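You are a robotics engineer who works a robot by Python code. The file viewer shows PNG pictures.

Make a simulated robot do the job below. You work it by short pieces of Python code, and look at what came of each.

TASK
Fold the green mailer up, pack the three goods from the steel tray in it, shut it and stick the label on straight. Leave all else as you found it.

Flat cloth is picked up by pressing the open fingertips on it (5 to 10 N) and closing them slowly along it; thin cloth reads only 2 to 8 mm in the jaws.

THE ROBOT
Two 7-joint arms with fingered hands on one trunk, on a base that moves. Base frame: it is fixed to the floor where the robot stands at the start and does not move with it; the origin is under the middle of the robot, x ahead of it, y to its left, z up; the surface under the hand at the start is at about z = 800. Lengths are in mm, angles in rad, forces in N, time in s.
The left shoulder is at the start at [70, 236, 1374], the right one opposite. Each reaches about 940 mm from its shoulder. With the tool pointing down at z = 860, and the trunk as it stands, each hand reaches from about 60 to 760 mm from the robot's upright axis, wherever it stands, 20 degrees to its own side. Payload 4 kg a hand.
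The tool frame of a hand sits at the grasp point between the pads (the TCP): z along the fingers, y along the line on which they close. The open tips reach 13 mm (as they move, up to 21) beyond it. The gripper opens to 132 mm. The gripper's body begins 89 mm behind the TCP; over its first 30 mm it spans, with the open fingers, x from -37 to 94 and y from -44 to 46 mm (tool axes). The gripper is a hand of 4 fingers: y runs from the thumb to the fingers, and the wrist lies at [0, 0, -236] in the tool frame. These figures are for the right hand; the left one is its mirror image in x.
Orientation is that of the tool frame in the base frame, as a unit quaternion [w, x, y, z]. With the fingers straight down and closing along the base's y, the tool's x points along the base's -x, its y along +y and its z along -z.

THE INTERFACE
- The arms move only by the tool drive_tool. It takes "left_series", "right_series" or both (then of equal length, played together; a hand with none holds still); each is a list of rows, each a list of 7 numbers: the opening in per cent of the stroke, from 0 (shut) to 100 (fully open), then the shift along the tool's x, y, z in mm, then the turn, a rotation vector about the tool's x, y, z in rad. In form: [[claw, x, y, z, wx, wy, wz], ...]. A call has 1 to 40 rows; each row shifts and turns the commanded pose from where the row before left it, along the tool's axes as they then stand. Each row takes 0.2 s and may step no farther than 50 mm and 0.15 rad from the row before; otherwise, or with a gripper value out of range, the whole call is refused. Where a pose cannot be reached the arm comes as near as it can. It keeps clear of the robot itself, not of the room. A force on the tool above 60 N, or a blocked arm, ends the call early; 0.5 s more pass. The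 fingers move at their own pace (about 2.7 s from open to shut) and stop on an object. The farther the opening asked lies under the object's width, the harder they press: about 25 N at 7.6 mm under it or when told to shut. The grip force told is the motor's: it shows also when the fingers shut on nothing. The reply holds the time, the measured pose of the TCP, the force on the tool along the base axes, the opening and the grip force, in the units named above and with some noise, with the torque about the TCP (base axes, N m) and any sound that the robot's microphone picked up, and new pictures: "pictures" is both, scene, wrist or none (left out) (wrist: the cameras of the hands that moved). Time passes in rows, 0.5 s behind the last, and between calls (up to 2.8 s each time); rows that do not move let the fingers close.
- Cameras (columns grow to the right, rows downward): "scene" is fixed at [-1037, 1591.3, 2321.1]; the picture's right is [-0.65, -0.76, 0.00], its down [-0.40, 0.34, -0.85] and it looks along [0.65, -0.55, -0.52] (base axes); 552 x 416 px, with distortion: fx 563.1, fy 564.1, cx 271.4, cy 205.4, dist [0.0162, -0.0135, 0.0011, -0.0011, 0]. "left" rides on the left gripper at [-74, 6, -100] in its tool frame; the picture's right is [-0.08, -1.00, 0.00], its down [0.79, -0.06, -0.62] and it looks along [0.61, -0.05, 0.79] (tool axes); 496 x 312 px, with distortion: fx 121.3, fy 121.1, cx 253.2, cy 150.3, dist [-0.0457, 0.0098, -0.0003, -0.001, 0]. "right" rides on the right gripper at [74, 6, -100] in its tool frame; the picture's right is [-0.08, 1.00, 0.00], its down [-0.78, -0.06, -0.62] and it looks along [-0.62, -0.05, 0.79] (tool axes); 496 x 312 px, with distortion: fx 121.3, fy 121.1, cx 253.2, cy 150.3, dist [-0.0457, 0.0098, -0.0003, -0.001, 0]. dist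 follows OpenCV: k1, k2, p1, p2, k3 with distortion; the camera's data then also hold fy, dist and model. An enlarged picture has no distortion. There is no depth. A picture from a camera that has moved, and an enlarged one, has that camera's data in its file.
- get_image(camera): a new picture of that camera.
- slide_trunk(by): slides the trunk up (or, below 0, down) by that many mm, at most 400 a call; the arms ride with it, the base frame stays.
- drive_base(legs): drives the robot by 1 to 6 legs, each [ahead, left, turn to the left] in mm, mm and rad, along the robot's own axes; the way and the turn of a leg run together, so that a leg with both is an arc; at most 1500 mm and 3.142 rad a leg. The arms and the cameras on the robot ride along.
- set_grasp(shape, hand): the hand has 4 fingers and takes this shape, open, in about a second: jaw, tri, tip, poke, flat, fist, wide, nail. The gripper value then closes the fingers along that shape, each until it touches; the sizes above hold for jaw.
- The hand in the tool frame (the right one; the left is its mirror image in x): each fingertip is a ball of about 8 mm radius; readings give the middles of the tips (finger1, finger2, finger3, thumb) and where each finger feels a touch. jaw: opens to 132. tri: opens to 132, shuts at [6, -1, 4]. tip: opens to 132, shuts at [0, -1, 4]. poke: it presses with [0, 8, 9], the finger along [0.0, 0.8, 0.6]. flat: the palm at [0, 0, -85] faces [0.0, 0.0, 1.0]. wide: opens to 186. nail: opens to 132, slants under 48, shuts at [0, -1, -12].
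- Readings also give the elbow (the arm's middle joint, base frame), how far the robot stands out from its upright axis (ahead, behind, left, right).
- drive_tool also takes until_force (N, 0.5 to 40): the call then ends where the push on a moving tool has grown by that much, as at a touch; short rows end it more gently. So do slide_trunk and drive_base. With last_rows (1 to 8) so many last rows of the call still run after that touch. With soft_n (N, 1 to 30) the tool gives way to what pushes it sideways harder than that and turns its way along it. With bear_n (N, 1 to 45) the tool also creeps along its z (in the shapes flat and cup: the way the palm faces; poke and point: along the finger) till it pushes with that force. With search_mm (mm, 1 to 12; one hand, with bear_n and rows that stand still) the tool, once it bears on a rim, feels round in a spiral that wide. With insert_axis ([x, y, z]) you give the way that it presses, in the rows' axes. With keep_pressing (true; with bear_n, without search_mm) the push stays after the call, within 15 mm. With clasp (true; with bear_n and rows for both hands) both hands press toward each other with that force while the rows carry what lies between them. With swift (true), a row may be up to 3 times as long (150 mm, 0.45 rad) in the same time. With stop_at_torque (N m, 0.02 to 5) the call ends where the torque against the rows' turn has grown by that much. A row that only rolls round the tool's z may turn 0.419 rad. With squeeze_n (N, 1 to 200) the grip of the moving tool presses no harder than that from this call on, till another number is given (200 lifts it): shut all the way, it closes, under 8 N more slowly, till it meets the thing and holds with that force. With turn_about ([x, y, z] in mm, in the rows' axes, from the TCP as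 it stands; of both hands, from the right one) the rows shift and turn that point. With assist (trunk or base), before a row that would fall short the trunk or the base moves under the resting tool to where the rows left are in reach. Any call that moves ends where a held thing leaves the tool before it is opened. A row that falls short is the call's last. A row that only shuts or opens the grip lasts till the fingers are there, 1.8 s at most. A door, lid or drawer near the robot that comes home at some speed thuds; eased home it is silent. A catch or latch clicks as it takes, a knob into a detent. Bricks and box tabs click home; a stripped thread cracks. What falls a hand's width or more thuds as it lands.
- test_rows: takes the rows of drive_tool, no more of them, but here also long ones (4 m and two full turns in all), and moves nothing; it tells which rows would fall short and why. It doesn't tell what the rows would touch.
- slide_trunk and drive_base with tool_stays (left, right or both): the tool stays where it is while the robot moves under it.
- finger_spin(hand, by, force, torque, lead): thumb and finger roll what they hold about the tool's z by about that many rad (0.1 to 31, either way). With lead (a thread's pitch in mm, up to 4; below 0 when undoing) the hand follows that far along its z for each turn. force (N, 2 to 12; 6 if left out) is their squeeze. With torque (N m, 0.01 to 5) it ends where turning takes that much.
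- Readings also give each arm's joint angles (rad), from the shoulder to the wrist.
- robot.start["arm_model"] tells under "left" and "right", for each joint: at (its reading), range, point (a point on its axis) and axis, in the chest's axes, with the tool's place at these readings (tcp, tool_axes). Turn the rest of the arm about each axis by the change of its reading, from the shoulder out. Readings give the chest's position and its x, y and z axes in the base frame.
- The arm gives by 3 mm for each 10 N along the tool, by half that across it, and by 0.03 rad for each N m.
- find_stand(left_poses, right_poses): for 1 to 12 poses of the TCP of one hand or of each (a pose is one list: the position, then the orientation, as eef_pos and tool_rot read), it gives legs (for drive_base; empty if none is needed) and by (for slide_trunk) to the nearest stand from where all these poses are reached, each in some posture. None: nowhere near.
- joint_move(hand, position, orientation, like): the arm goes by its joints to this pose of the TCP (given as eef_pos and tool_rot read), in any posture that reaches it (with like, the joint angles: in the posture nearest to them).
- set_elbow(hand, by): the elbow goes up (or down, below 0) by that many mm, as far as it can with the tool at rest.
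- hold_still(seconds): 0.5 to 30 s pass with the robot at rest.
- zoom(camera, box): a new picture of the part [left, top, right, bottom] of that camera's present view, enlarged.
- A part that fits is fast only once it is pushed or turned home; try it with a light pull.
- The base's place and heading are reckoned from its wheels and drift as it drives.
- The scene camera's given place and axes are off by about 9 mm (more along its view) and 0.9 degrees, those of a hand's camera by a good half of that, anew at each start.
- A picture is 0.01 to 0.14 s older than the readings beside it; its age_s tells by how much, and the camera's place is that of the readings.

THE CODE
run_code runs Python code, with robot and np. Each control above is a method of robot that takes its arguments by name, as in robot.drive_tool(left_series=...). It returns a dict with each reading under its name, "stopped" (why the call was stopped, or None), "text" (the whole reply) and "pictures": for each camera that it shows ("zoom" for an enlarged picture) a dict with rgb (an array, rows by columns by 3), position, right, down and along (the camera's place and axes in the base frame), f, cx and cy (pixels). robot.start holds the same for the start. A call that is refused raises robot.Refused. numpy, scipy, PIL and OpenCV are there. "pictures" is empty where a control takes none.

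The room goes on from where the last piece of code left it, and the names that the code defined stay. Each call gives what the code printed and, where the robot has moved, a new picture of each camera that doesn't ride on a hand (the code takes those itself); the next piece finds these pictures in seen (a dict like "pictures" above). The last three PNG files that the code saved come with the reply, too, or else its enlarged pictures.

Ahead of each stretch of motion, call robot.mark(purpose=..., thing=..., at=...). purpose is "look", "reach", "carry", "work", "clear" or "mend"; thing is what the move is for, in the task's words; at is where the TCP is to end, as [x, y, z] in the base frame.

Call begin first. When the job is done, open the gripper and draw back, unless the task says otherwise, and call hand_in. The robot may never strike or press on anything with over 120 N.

Request:
begin()

```text
The code runs in /workdir/runs/start0.
time_s: 0.0
left_eef_pos: [584.3, 326.8, 919.5]
left_tool_rot: [-0.001, 0.0, 1.0, 0.001]
left_wrist_force: [0.5, 0.1, -0.5]
left_ft_torque: [-0.02, 0.02, -0.02]
left_opening: 131.6
left_grip_force: 0.0
left_shape: jaw
left_fingertips: [[-23.0, 74.0, 5.4], [0.6, 73.7, 5.2], [23.7, 73.8, 4.7], [0.6, -76.1, 4.5]]
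left_joint angles: [0.414, 0.099, 0.103, 1.487, 0.148, -1.909, 1.297]
left_elbow: [236.6, 273.1, 1068.7]
right_eef_pos: [595.4, -115.8, 965.6]
right_tool_rot: [-0.001, 0.0, 1.0, -0.001]
right_wrist_force: [-0.3, -0.6, 0.3]
right_ft_torque: [0.0, 0.01, -0.01]
right_opening: 132.0
right_grip_force: 0.0
right_shape: jaw
right_fingertips: [[23.1, 74.0, 5.1], [0.1, 75.0, 4.4], [-22.3, 74.0, 4.9], [0.5, -74.6, 3.6]]
right_joint angles: [0.489, -0.18, -0.059, 1.484, -0.318, -2.004, -1.143]
right_elbow: [260.6, -171.1, 1086.1]
trunk travel left (down, up): [-853.0, 87.0]
robot x, y, heading: [-0.4, 0.4, 0.0]
stands out: [686.0, 288.0, 411.0, 301.0]
chest position: [5.4, 1.7, 1373.3]
chest axes: [[1.0, 0.0, -0.0036], [0.0, 1.0, -0.0007], [0.0036, 0.0007, 1.0]]
at 0 s; pictures: scene
```

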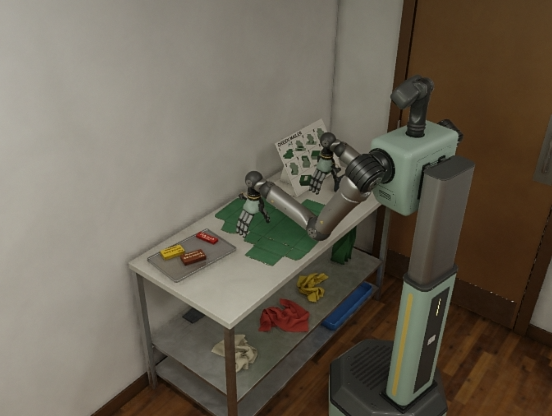

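```python
from PIL import Image
import cv2, json
def save(p,name,scale=1):
    im=Image.fromarray(np.asarray(p['rgb']).astype(np.uint8))
    if scale!=1: im=im.resize((int(im.width*scale),int(im.height*scale)),Image.LANCZOS)
    im.save(name)
print(robot.start.keys())
print(robot.start['arm_model'])
z=robot.zoom(camera='scene',box=[200,180,350,290]); p=z['pictures']['zoom']; print({k:v for k,v in p.items() if k!='rgb'},p['rgb'].shape); save(p,'z1.png'); Z1=p
l=robot.get_image(camera='left'); L0=l['pictures']['left']; save(L0,'l.png',2)
r=robot.get_image(camera='right'); R0=r['pictures']['right']; save(R0,'r.png',2)
print({k:v for k,v in L0.items() if k!='rgb'})
```

```text
dict_keys(['stopped', 'text', 'time_s', 'left_eef_pos', 'left_tool_rot', 'left_wrist_force', 'left_ft_torque', 'left_opening', 'left_grip_force', 'left_shape', 'left_fingertips', 'left_joint angles', 'left_elbow', 'right_eef_pos', 'right_tool_rot', 'right_wrist_force', 'right_ft_torque', 'right_opening', 'right_grip_force', 'right_shape', 'right_fingertips', 'right_joint angles', 'right_elbow', 'trunk travel left (down, up)', 'robot x, y, heading', 'stands out', 'chest position', 'chest axes', 'pictures', 'arm_model'])
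{'left': {'at': [0.41364, 0.09896, 0.1028, 1.48632, 0.14818, -1.90922, 1.29713], 'range': [[-1.15192, 2.96706], [-0.40143, 2.56563], [-2.56563, 2.56563], [0.03491, 2.51327], [-1.46608, 1.46608], [-2.00713, 2.00713], [-3.00197, 3.00197]], 'point': [[65.1, 161.3, 0.6], [65.1, 234.5, 0.7], [107.1, 244.9, -94.1], [233.6, 272.3, -302.3], [506.0, 305.9, -238.2], [577.1, 325.9, -211.7], [577.5, 325.9, -266.7]], 'axis': [[0.0, -1.0, -0.0007], [0.9142, -0.0003, 0.4053], [-0.4033, -0.0995, 0.9097], [0.1336, -0.9898, -0.049], [-0.3255, -0.0905, 0.9412], [0.2704, -0.9628, 0.0009], [-0.0062, -0.0008, 1.0]], 'slides': [False, False, False, False, False, False, False], 'tcp': [578.6, 326.1, -448.1], 'tool_axes': [[-1.0, -0.0001, -0.0062], [-0.0001, 1.0, 0.0008], [0.0062, 0.0008, -1.0]]}, 'right': {'at': [0.48887, -0.18047, -0.05934, 1.48423, -0.31782, -2.00416, -1.14249], 'range': [[-1.15192, 2.96706], [-0.40143, 2.56563], [-2.56563, 2.56563], [0.03491, 2.51327], [-1.46608, 1.46608], [-2.00713, 2.00713], [-3.00197, 3.00197]], 'point': [[65.1, -163.2, 0.4], [65.1, -236.5, 0.3], [113.5, -217.7, -90.0], [254.1, -172.1, -285.6], [521.6, -146.1, -200.7], [586.2, -116.5, -167.3], [586.6, -116.5, -222.3]], 'axis': [[0.0, -1.0, -0.0007], [-0.8812, 0.0003, -0.4728], [0.4651, 0.1802, -0.8667], [0.137, -0.9819, -0.1306], [0.3877, 0.1745, -0.9051], [0.4149, -0.9098, 0.0024], [0.0063, 0.0003, -1.0]], 'slides': [False, False, False, False, False, False, False], 'tcp': [587.7, -116.5, -403.6], 'tool_axes': [[-1.0, 0.0003, -0.0063], [0.0003, 1.0, 0.0003], [0.0063, 0.0003, -1.0]]}}
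{'position': array([-1037. ,  1591.3,  2321.1]), 'right': array([-0.6465, -0.7629,  0.    ]), 'down': array([-0.3988,  0.3379, -0.8525]), 'along': array([ 0.6504, -0.5511, -0.5227]), 'f': 2073.0, 'cx': 262.5, 'cy': 99.9, 'age_s': 0.036} (417, 552, 3)
{'position': array([ 659.2,  331.9, 1020.1]), 'right': array([ 7.820e-02, -9.969e-01,  7.000e-04]), 'down': array([-0.785 , -0.0611,  0.6166]), 'along': array([-0.6147, -0.0487, -0.7873]), 'f': 121.3, 'cx': 253.2, 'cy': 150.3, 'fy': 121.1, 'dist': array([-0.0457,  0.0098, -0.0003, -0.001 ,  0.    ]), 'model': 'radial', 'age_s': 0.022}
at 0 s; pictures: z1.png, l.png, r.png
```

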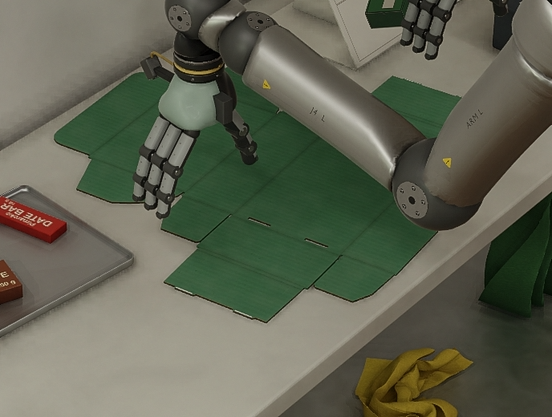

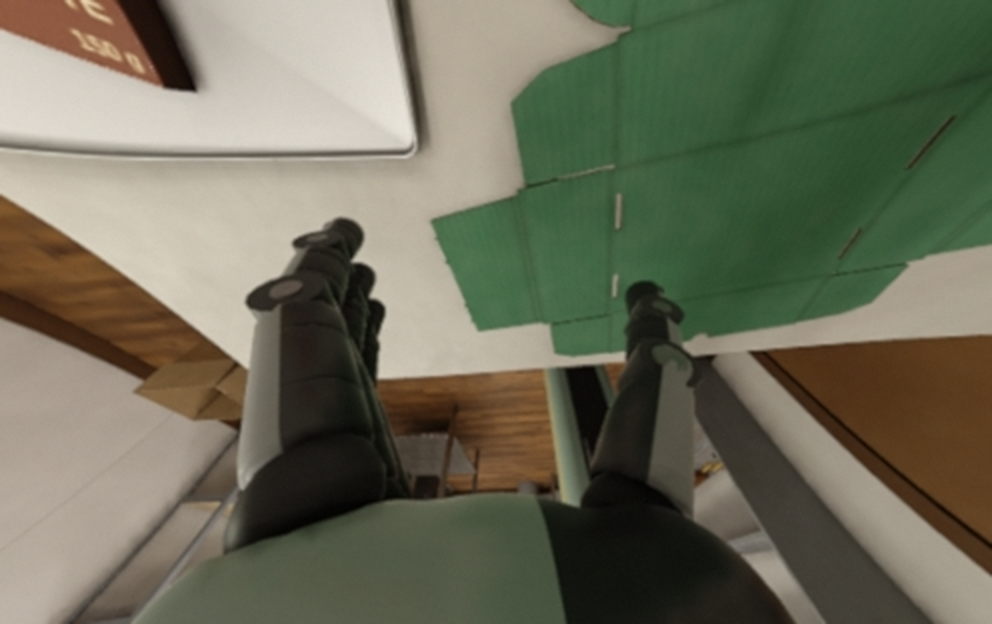

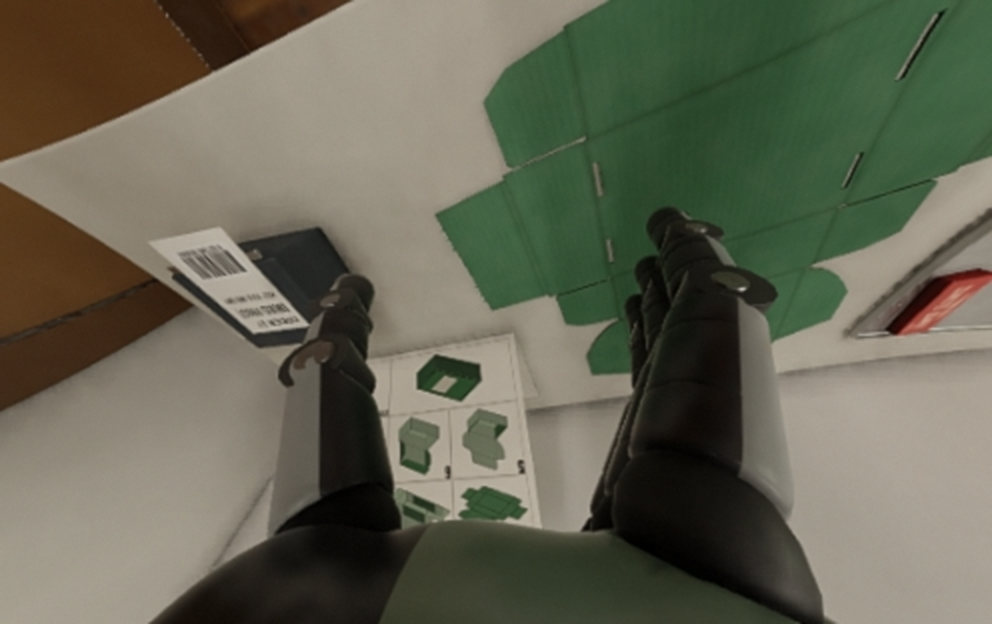

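```python
z=robot.zoom(camera='scene',box=[265,115,345,200]); save(z['pictures']['zoom'],'z1.png',2)
z=robot.zoom(camera='scene',box=[140,215,245,295]); Z2=z['pictures']['zoom']; save(Z2,'z2.png',2)
z=robot.zoom(camera='right',box=[170,150,290,280]); save(z['pictures']['zoom'],'z3.png',2)
```

```text
at 0 s; pictures: z1.png, z2.png, z3.png
```

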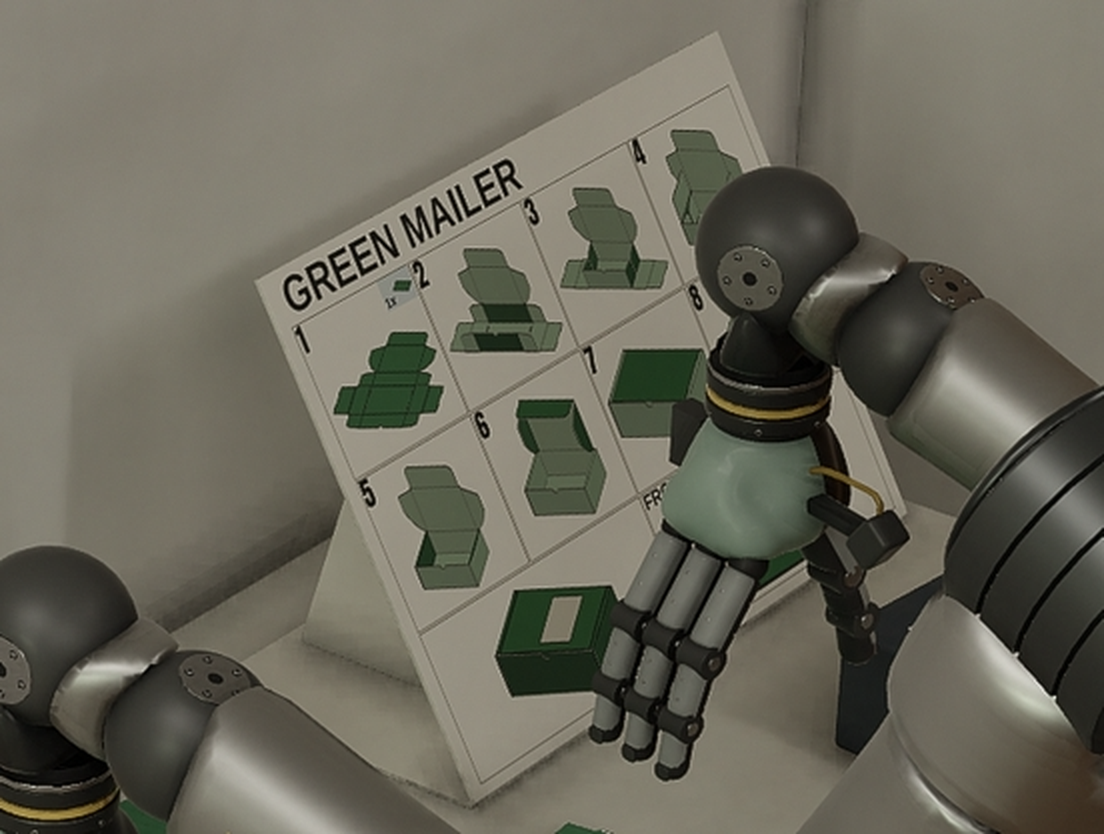

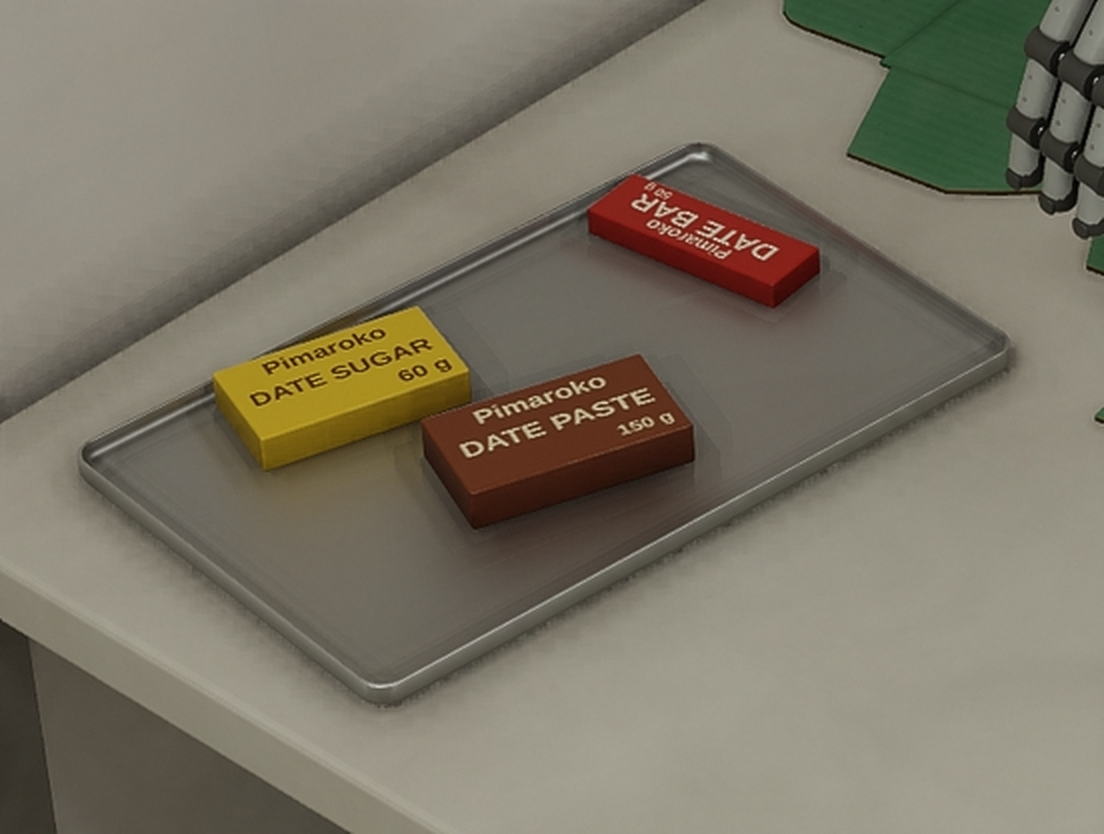

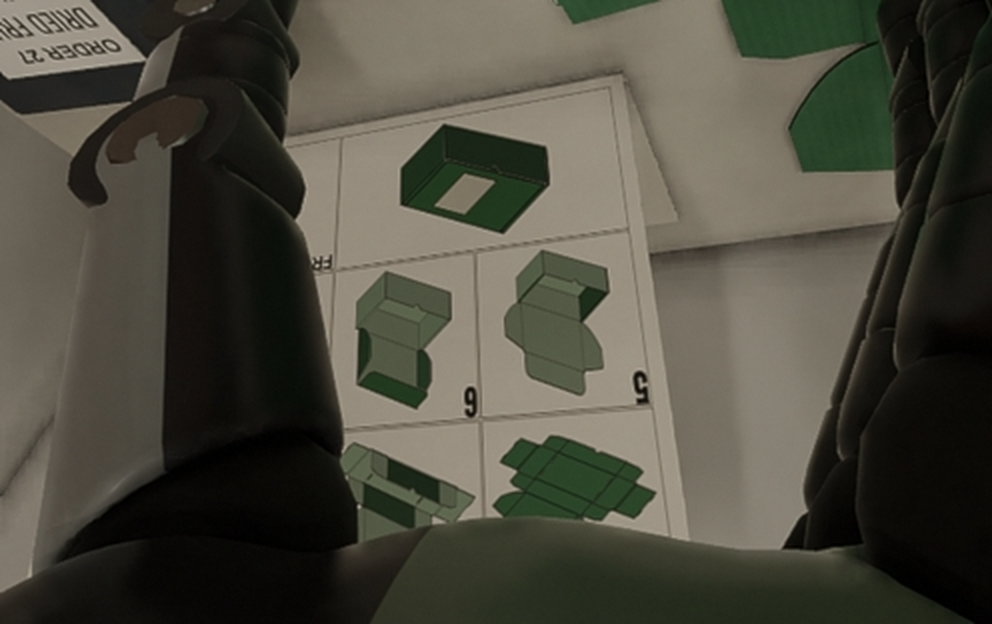

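```python
z=robot.zoom(camera='scene',box=[278,125,330,164]); save(z['pictures']['zoom'],'z1.png',2)
def proj(p,P):
    P=np.atleast_2d(np.asarray(P,float)); d=P-np.asarray(p['position'])
    x=d@p['right']; y=d@p['down']; zz=d@p['along']
    u=x/zz; v=y/zz
    if p.get('dist') is not None:
        k1,k2,p1,p2,k3=p['dist']; r2=u*u+v*v; s=1+k1*r2+k2*r2**2+k3*r2**3
        u,v=u*s+2*p1*u*v+p2*(r2+2*u*u), v*s+p1*(r2+2*v*v)+2*p2*u*v
    out=np.stack([p['f']*u+p['cx'],p.get('fy',p['f'])*v+p['cy']],1)
    out[zz<=1]=-1e4
    return out
def ray(p,uv):
    u=(uv[0]-p['cx'])/p['f']; v=(uv[1]-p['cy'])/p.get('fy',p['f'])
    if p.get('dist') is not None:
        q=cv2.undistortPointsIter(np.array([[[u,v]]],float),np.eye(3),np.asarray(p['dist'],float),None,None,(3,100,1e-9))[0,0]; u,v=q
    d=u*np.asarray(p['right'])+v*np.asarray(p['down'])+np.asarray(p['along']); return d/np.linalg.norm(d)
def onz(p,uv,z):
    d=ray(p,uv); o=np.asarray(p['position']); return o+d*(z-o[2])/d[2]
def ortho(p,xr,yr,z=800,s=1.5,grid=50):
    xs=np.arange(xr[1],xr[0],-1/s); ys=np.arange(yr[1],yr[0],-1/s)
    X,Y=np.meshgrid(xs,ys,indexing='ij')
    uv=proj(p,np.stack([X.ravel(),Y.ravel(),np.full(X.size,z)],1)).reshape(X.shape+(2,)).astype(np.float32)
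    im=cv2.remap(np.asarray(p['rgb']).astype(np.uint8),uv[...,0],uv[...,1],cv2.INTER_CUBIC)
    if grid:
        ov=im.copy()
        for x in range(int(np.ceil(xr[0]/grid))*grid,int(xr[1])+1,grid):
            r=int((xr[1]-x)*s); cv2.line(ov,(0,r),(im.shape[1],r),(255,255,0),1); cv2.putText(im,str(x),(2,r-2),0,0.4,(255,0,0),1)
        for y in range(int(np.ceil(yr[0]/grid))*grid,int(yr[1])+1,grid):
            c=int((yr[1]-y)*s); cv2.line(ov,(c,0),(c,im.shape[0]),(255,255,0),1); cv2.putText(im,str(y),(c+2,12),0,0.4,(255,0,0),1)
        im=cv2.addWeighted(ov,0.25,im,0.75,0)
    return im
Image.fromarray(ortho(Z1,(300,950),(-250,500))).save('o1.png')
Image.fromarray(np.vstack([ortho(L0,(300,800),(-250,500)),ortho(R0,(300,950),(-250,500))])).save('o2.png')
```

```text
at 0 s; pictures: z1.png, o1.png, o2.png
```

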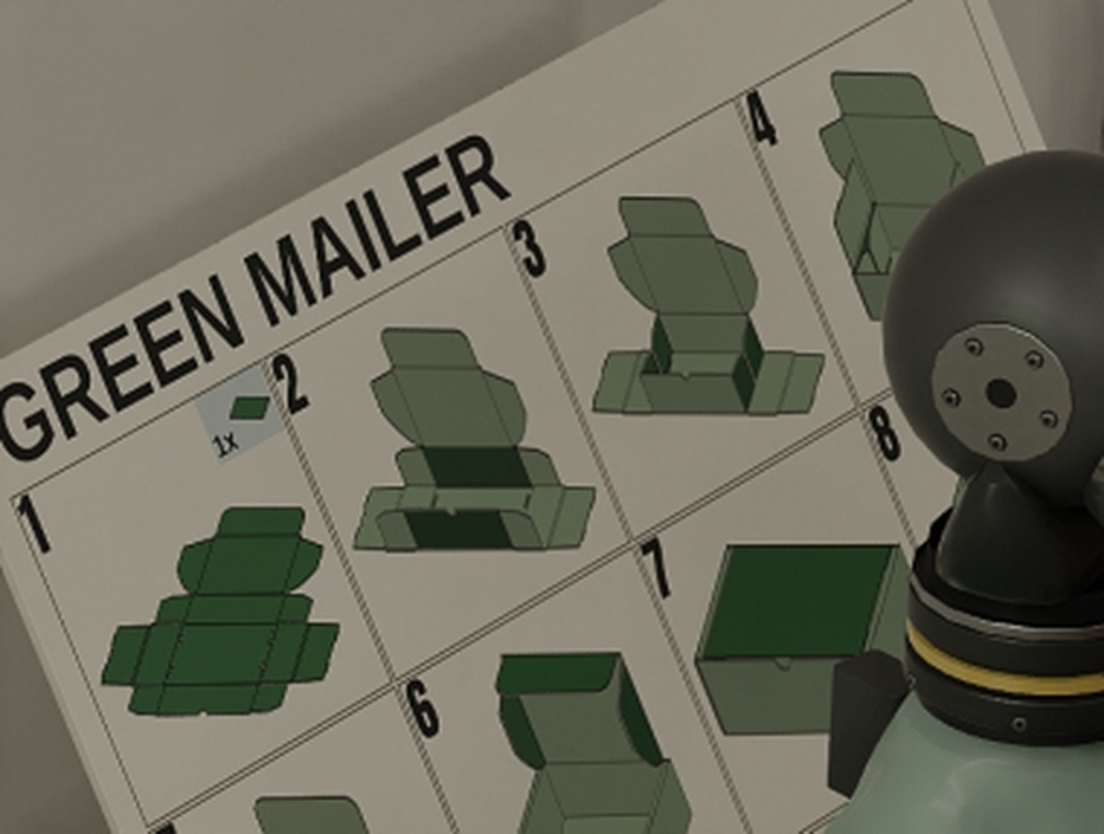

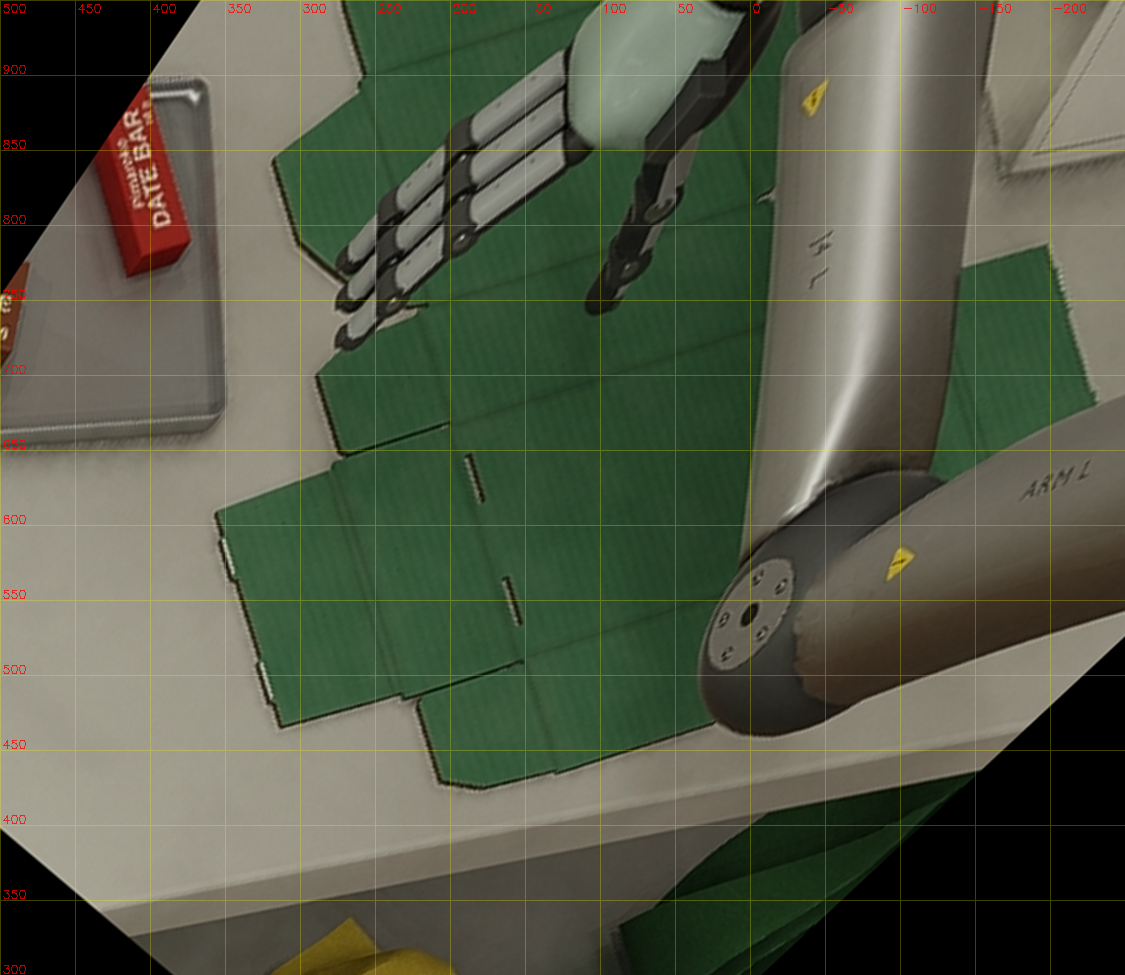

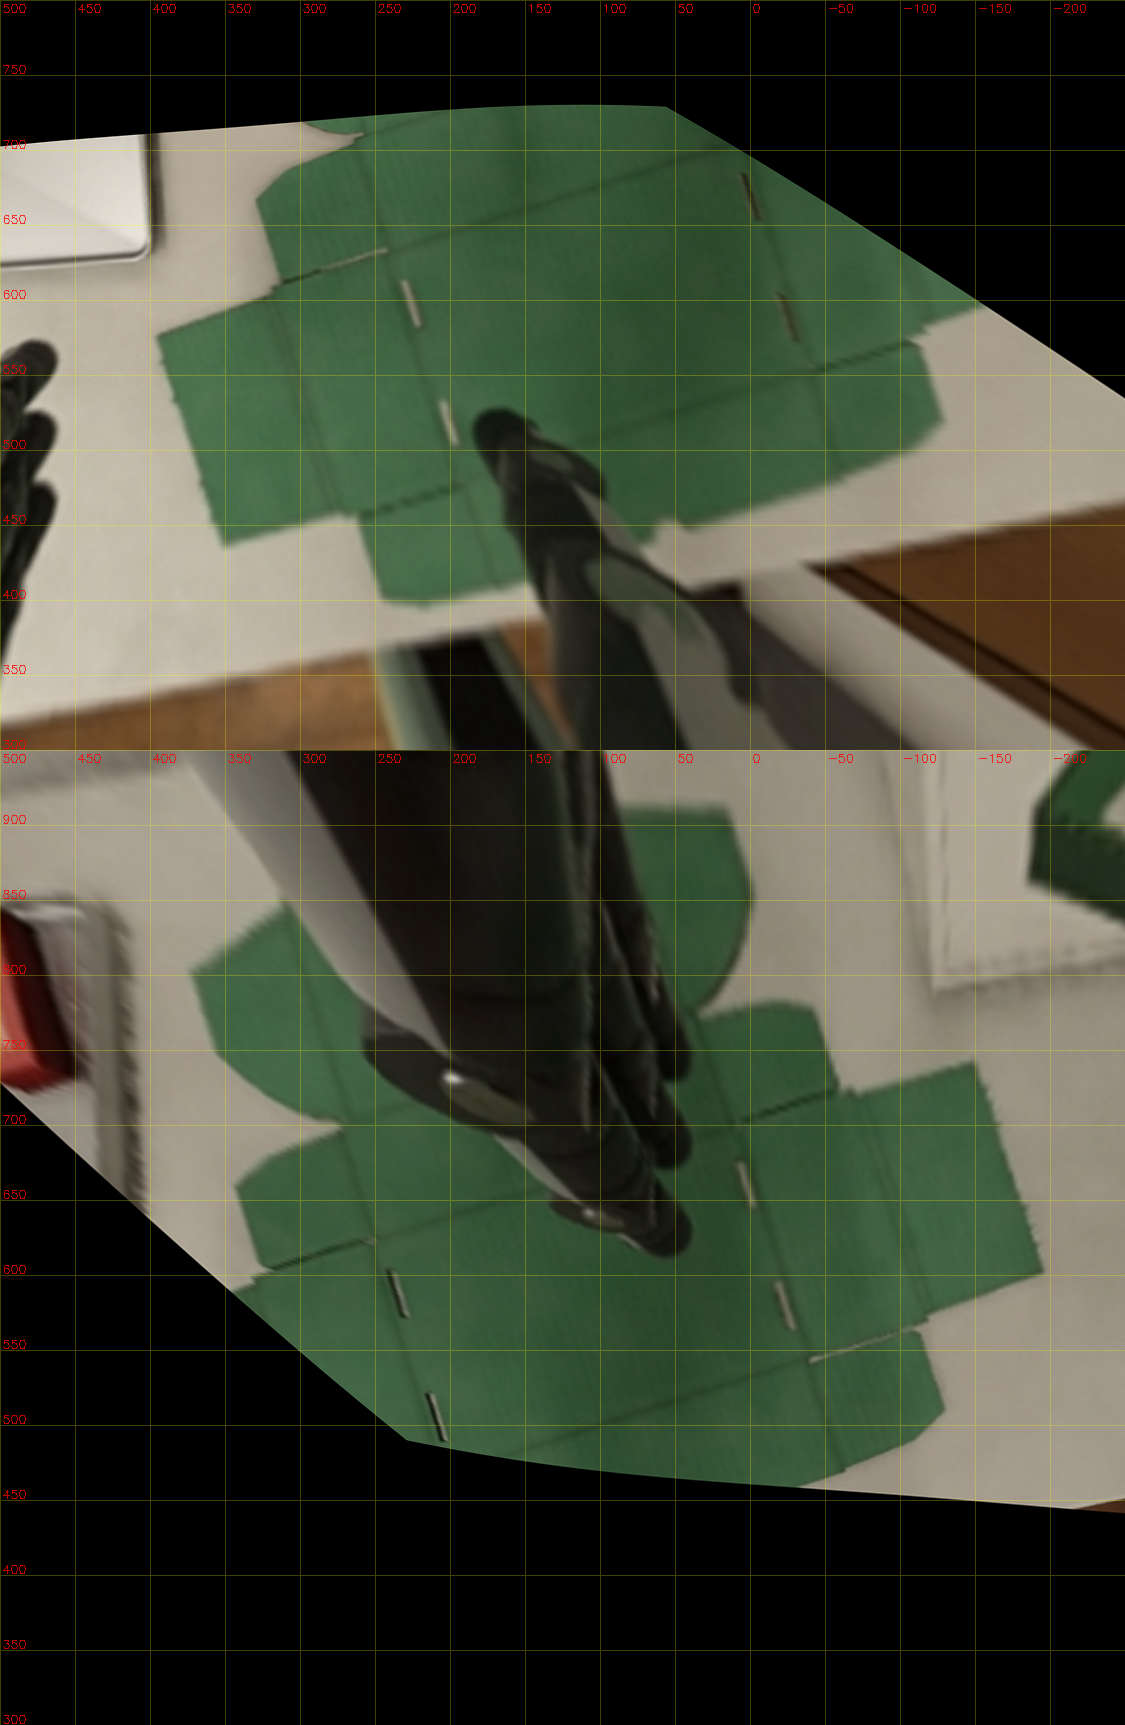

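```python
def zoom(cam,box): return robot.zoom(camera=cam,box=[int(b) for b in box])['pictures']['zoom']
def tiles(cam,boxes): return [zoom(cam,b) for b in boxes]
def ortho_m(ps,xr,yr,z=800,s=1.5,grid=50):
    xs=np.arange(xr[1],xr[0],-1/s); ys=np.arange(yr[1],yr[0],-1/s)
    X,Y=np.meshgrid(xs,ys,indexing='ij'); P=np.stack([X.ravel(),Y.ravel(),np.full(X.size,z)],1)
    out=np.zeros(X.shape+(3,),np.uint8)
    for p in ps:
        uv=proj(p,P).reshape(X.shape+(2,)).astype(np.float32); h,w=p['rgb'].shape[:2]
        m=(uv[...,0]>1)&(uv[...,0]<w-2)&(uv[...,1]>1)&(uv[...,1]<h-2)
        im=cv2.remap(np.asarray(p['rgb']).astype(np.uint8),uv[...,0],uv[...,1],cv2.INTER_CUBIC); out[m]=im[m]
    im=out
    if grid:
        ov=im.copy()
        for x in range(int(np.ceil(xr[0]/grid))*grid,int(xr[1])+1,grid):
            r=int(round((xr[1]-x)*s)); cv2.line(ov,(0,r),(im.shape[1],r),(255,255,0),1); cv2.putText(im,str(x),(2,r-2),0,0.4,(255,0,0),1)
        for y in range(int(np.ceil(yr[0]/grid))*grid,int(yr[1])+1,grid):
            c=int(round((yr[1]-y)*s)); cv2.line(ov,(c,0),(c,im.shape[0]),(255,255,0),1); cv2.putText(im,str(y),(c+2,12),0,0.4,(255,0,0),1)
        im=cv2.addWeighted(ov,0.2,im,0.8,0)
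    return im
TL=tiles('left',[[200+90*i,70*j,200+90*i+116,70*j+80] for i in range(3) for j in range(3)])
print([ (t['f'],t['rgb'].shape,t['cx'],t['cy']) for t in TL[:3]], TL[0]['along'],TL[4]['along'])
TR=tiles('right',[[200+90*i,65*j,200+90*i+116,65*j+80] for i in range(3) for j in range(3)])
Image.fromarray(ortho_m([L0]+TL,(380,760),(-200,420),s=2)).save('o1.png')
Image.fromarray(ortho_m([R0]+TR,(420,960),(-220,400),s=2)).save('o2.png')
z=zoom('scene',[235,232,295,277]); save(z,'z1.png',2)
```

```text
[(432.6, (312, 496, 3), 228.6, 566.4), (457.8, (312, 496, 3), 228.3, 312.5), (459.9, (312, 496, 3), 228.3, 39.5)] [-0.6147 -0.0487 -0.7873] [-0.6147 -0.0487 -0.7873]
at 0 s; pictures: o1.png, o2.png, z1.png
```

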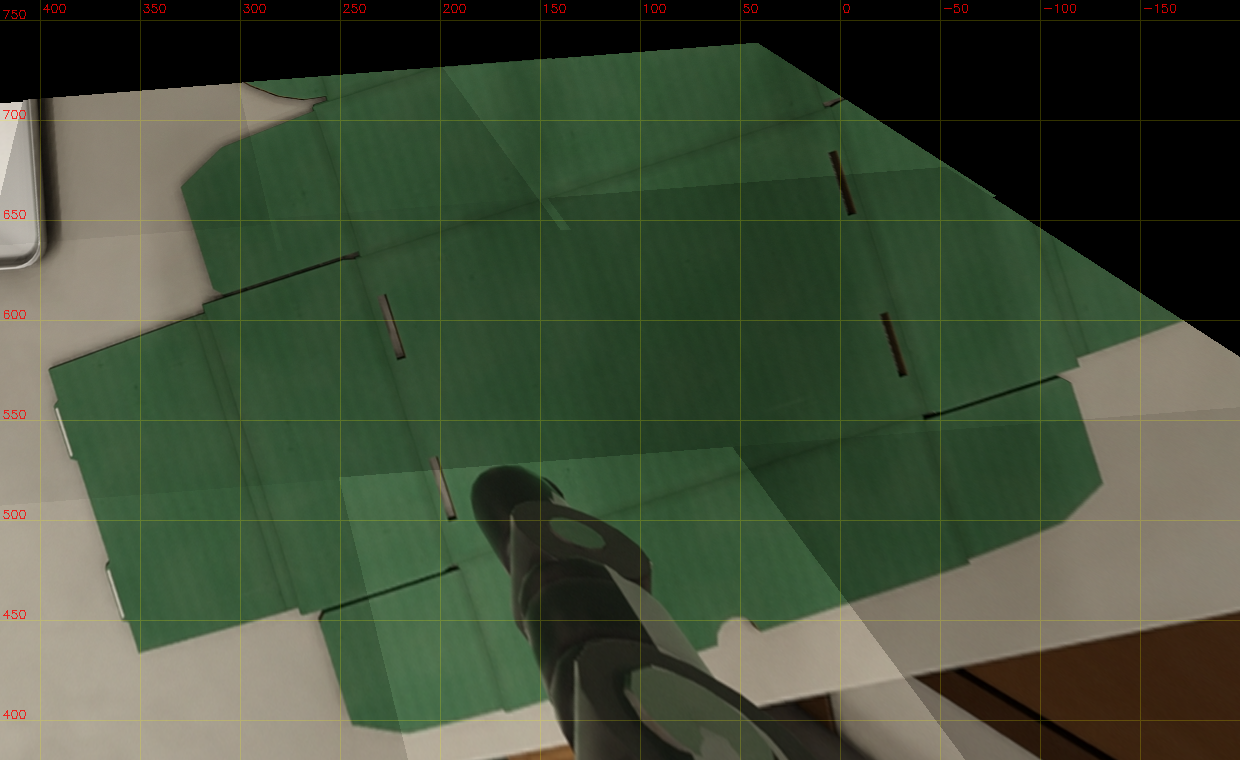

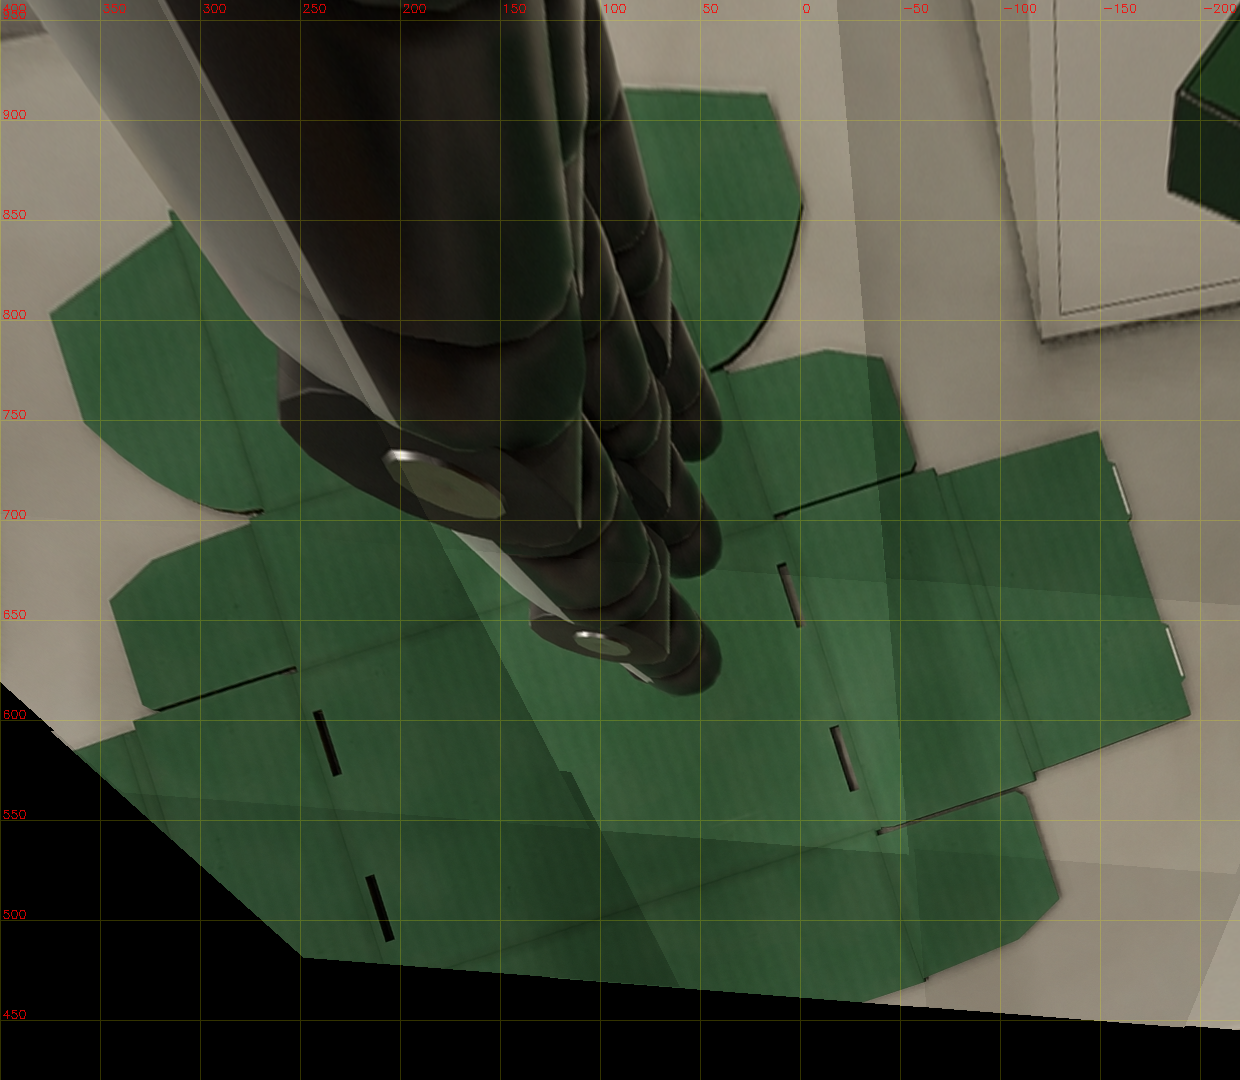

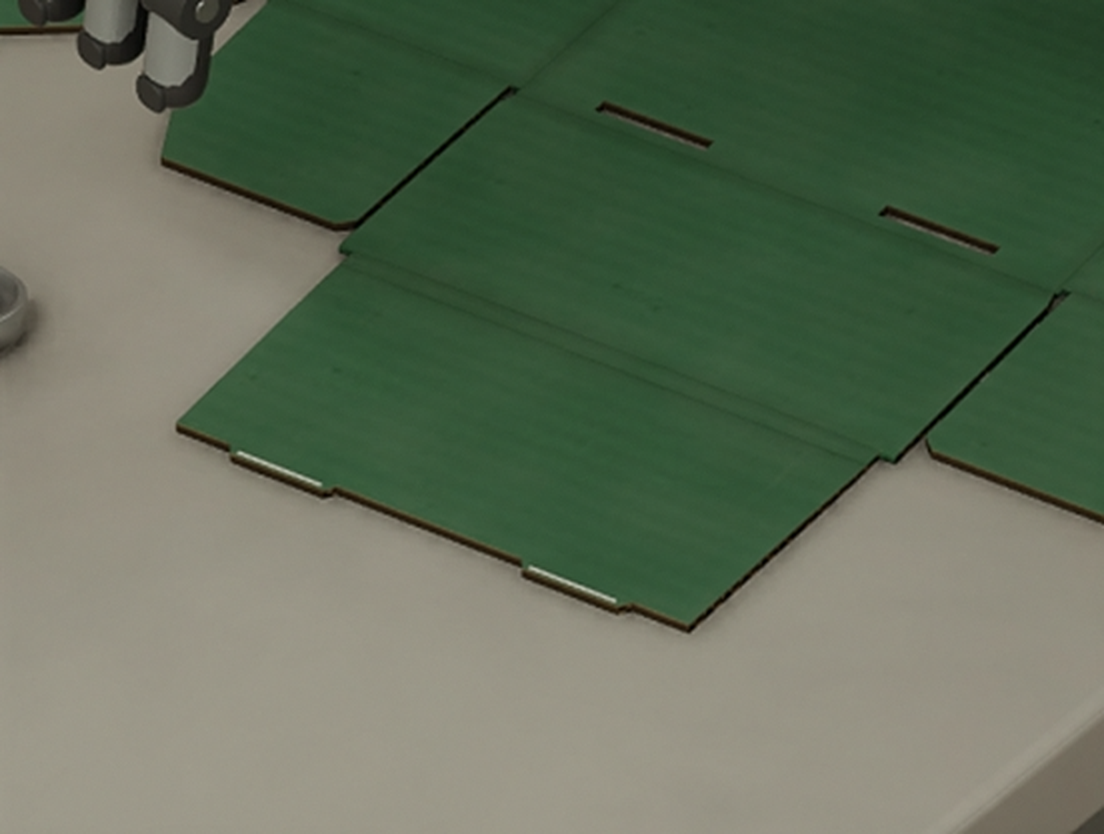

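```python
ZLab=zoom('right',[65,100,185,185]); save(ZLab,'z1.png',2)
ZLid=zoom('scene',[208,190,288,250]); save(ZLid,'z2.png',2)
Z3=zoom('scene',[290,160,400,243]); save(Z3,'z3.png',2)
```

```text
at 0 s; pictures: z1.png, z2.png, z3.png
```

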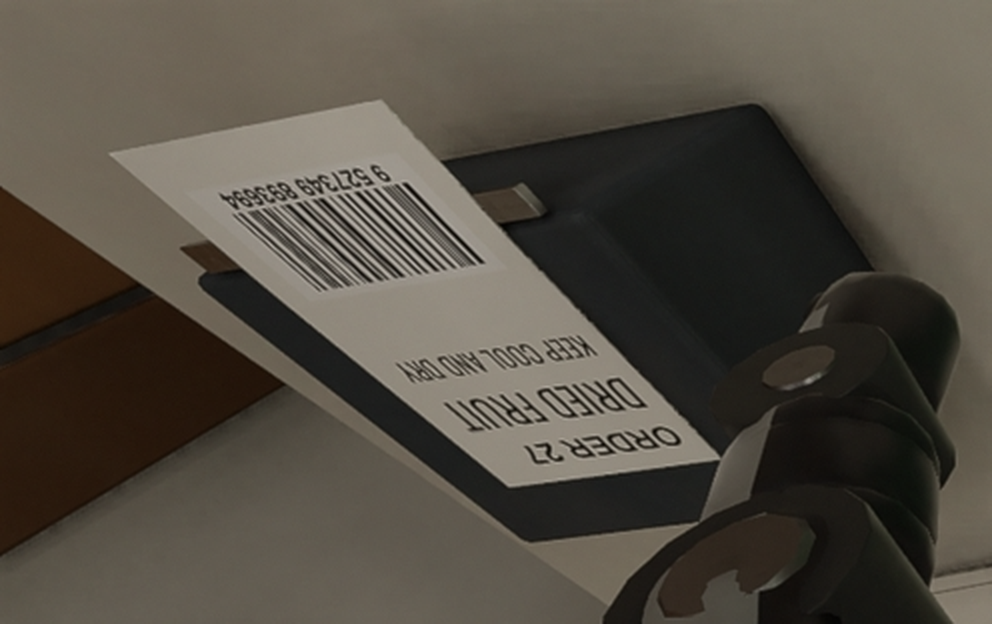

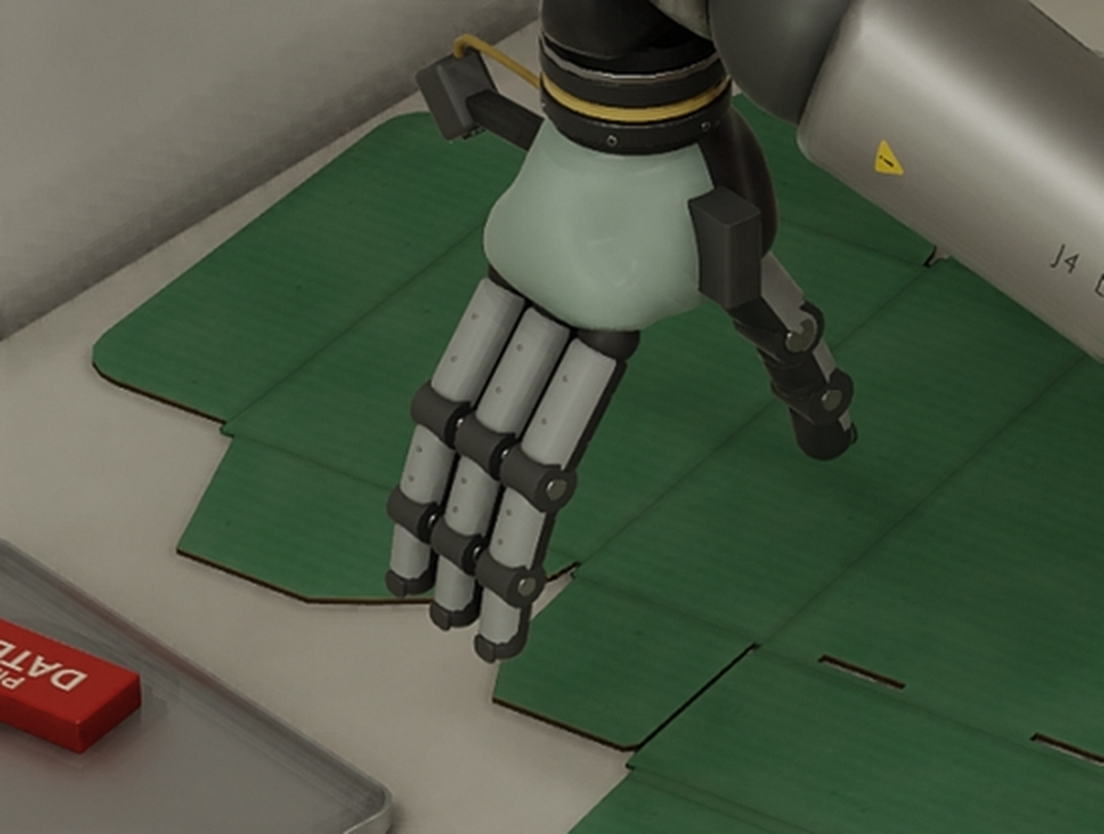

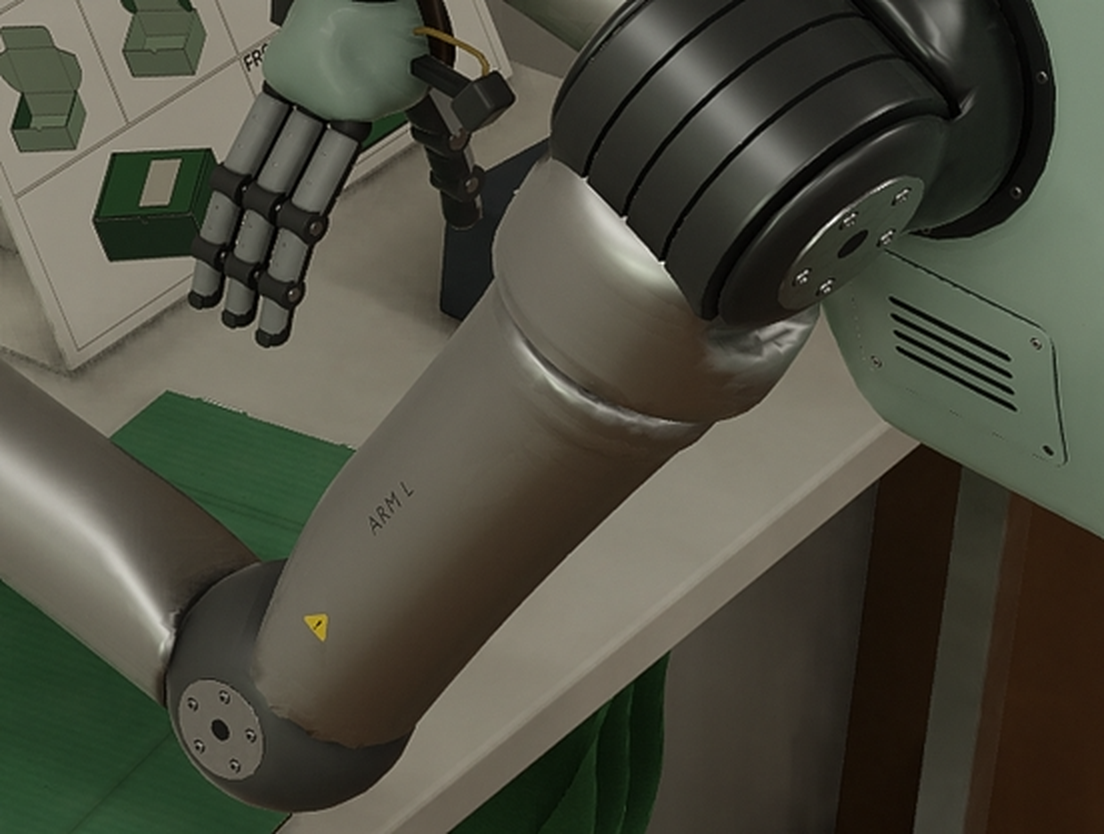

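```python
from scipy.spatial.transform import Rotation as Rot
from scipy.optimize import least_squares
np.set_printoptions(precision=2,suppress=True,linewidth=160)
ZS=z
def q2R(q): return Rot.from_quat([q[1],q[2],q[3],q[0]]).as_matrix()
def R2q(R):
    q=Rot.from_matrix(R).as_quat(); return [q[3],q[0],q[1],q[2]]
def unit(v): v=np.asarray(v,float); return v/np.linalg.norm(v)
S0=robot.start
oL={'sLB':(392.5,327),'sLF':(443.5,488.5),'sRB':(842.5,183),'sRF':(893.5,344.5),'iLB':(49.5,369),'iLF':(139,653.5),'eBL':(181,187),'eFR':(1102.5,483),'eFR2':(1062,523),'eFL':(352,724),'eFL2':(409,733),'fR':(969,564),'fL':(505,712),'oLB':(203,304),'oRF':(1079,367)}
oR={'sLB':(327.5,743),'sLF':(380,908.5),'sRB':(790,595),'sRF':(844,758.5),'eBL':(110,601),'eFR':(1061,897),'eFR2':(1019,939),'iRB':(1098.5,431),'iRF':(1190,714),'dL1':(50,314),'dL2':(84,422),'eBR':(882,358),'oLB':(133,721),'oRF':(1036,780),'fR':(925,981),'dR1':(767,94)}
obs=[]
for k,(c,r) in oL.items(): obs.append(('left',k,unit(np.array([760-r/2,420-c/2,800])-L0['position']),0.002))
for k,(c,r) in oR.items(): obs.append(('right',k,unit(np.array([960-r/2,400-c/2,800])-R0['position']),0.002))
h=lambda a:((a[0]+.5)/2-.5,(a[1]+.5)/2-.5)
for k,a in {'sLB':(655,125),'sLF':(940,229),'iLB':(177,426),'iLF':(690,627),'eBL':(162,158),'oLB':(339,248)}.items(): obs.append(('scene',k,ray(ZS,h(a)),0.0003))
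for k,a in {'eBL':(493,698),'dL1':(177,549),'dL2':(305,597),'sLB':(862,671),'l0':(410,577),'l1':(455,610),'l2':(501,642),'l3':(822,437)}.items(): obs.append(('scene',k,ray(ZLid,h(a)),0.0003 if k[0]!='l' else 0.0007))
for k,a in {'iRB':(167,391),'r2':(204,295),'r1':(238,314),'r0':(272,333),'r3':(462,213)}.items(): obs.append(('scene',k,ray(Z3,h(a)),0.0003 if k[0]!='r' else 0.0007))
tipsJ=np.array([[23,74,5],[0,74,5],[-23,74,5],[0,-75.5,4]],float)
known={}
for s,hn in (('l','left'),('r','right')):
    for i in range(4):
        t=tipsJ[i]*([-1,1,1] if s=='l' else 1); known[s+str(i)]=np.array(S0[hn+'_eef_pos'])+q2R(S0[hn+'_tool_rot'])@t
campos={'left':np.array(L0['position']),'right':np.array(R0['position']),'scene':np.array(ZS['position'])}
names=sorted({o[1] for o in obs if o[1] not in known}); cams=['scene','left','right']
def unpack(x):
    C={c:(Rot.from_rotvec(x[6*i:6*i+3]).as_matrix(),x[6*i+3:6*i+6]) for i,c in enumerate(cams)}
    zt=x[18]; P={n:np.array([x[19+2*i],x[20+2*i],zt]) for i,n in enumerate(names)}; P.update(known); return C,P,zt
def res(x):
    C,P,zt=unpack(x); r=[]
    for c,k,d,sg in obs:
        r+=list(np.cross(C[c][0]@d,unit(P[k]-campos[c]-C[c][1]))/sg)
    for i,c in enumerate(cams):
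        f=1 if c=='scene' else .55
        r+=list(x[6*i:6*i+3]/(0.011*f))+list(x[6*i+3:6*i+6]/(6*f))
    r.append((zt-803)/10)
    return np.array(r)
x0=[0]*18+[803]
for n in names:
    c,k,d,_=[o for o in obs if o[1]==n][0]; p=campos[c]+d*(803-campos[c][2])/d[2]; x0+=list(p[:2])
sol=least_squares(res,np.array(x0,float),x_scale='jac'); C,P,zt=unpack(sol.x)
print('cost',sol.cost,'zt',zt)
for i,c in enumerate(cams): print(c,np.degrees(sol.x[6*i:6*i+3]),sol.x[6*i+3:6*i+6])
cen=sum(P[k] for k in ('sLB','sLF','sRB','sRF'))/4
vv=unit(P['sLB']+P['sLF']-P['sRB']-P['sRF']); uu=np.array([vv[1],-vv[0],0]); print(cen,np.degrees(np.arctan2(uu[1],uu[0])))
for n in names: print(n,P[n],np.array([(P[n]-cen)@uu,(P[n]-cen)@vv]))
cov=np.linalg.inv(sol.jac.T@sol.jac); print(np.sqrt(np.diag(cov))[18:23])
```

```text
cost 10.121182977705312 zt 805.1989124138494
scene [0.1  0.58 0.36] [-1.35  3.98 -1.32]
left [-0.13  0.14  0.39] [-3.37 -0.08  1.47]
right [-0.36 -0.39 -0.07] [ 6.13  3.22 -2.99]
[590.68 100.68 805.2 ] 18.019590042094304
dL1 [801.35 359.08 805.2 ] [280.27 180.56]
dL2 [749.59 342.55 805.2 ] [225.93 180.84]
dR1 [911.68  14.58 805.2 ] [ 278.62 -181.18]
eBL [662.45 328.93 805.2 ] [138.86 194.85]
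eBR [782.25 -41.52 805.2 ] [ 138.19 -194.49]
eFL [398.15 242.82 805.2 ] [-139.12  194.72]
eFL2 [393.81 214.62 805.2 ] [-151.97  169.25]
eFR [ 519.59 -128.22  805.2 ] [-138.42 -195.68]
eFR2 [ 499.38 -107.88  805.2 ] [-151.34 -170.09]
fL [404.4  167.25 805.2 ] [-156.55  120.93]
fR [479.07 -62.35 805.2 ] [-156.57 -120.51]
iLB [572.45 393.14 805.2 ] [ 73.13 283.75]
iLF [432.74 348.21 805.2 ] [-73.63 284.25]
iRB [ 747.2 -146.7  805.2] [  72.32 -283.66]
iRF [ 608.61 -191.22  805.2 ] [ -73.25 -283.13]
oLB [604.89 317.79 805.2 ] [ 80.67 202.07]
oRF [ 576.47 -116.19  805.2 ] [ -80.6  -201.84]
sLB [594.46 224.42 805.2 ] [ 41.87 116.49]
sLF [514.79 198.61 805.2 ] [-41.87 116.6 ]
sRB [666.49   2.96 805.2 ] [  41.86 -116.38]
sRF [586.98 -23.26 805.2 ] [ -41.86 -116.72]
[1.6  2.25 1.69 2.14 1.65]
at 0 s; pictures: none, as the robot has not moved
```

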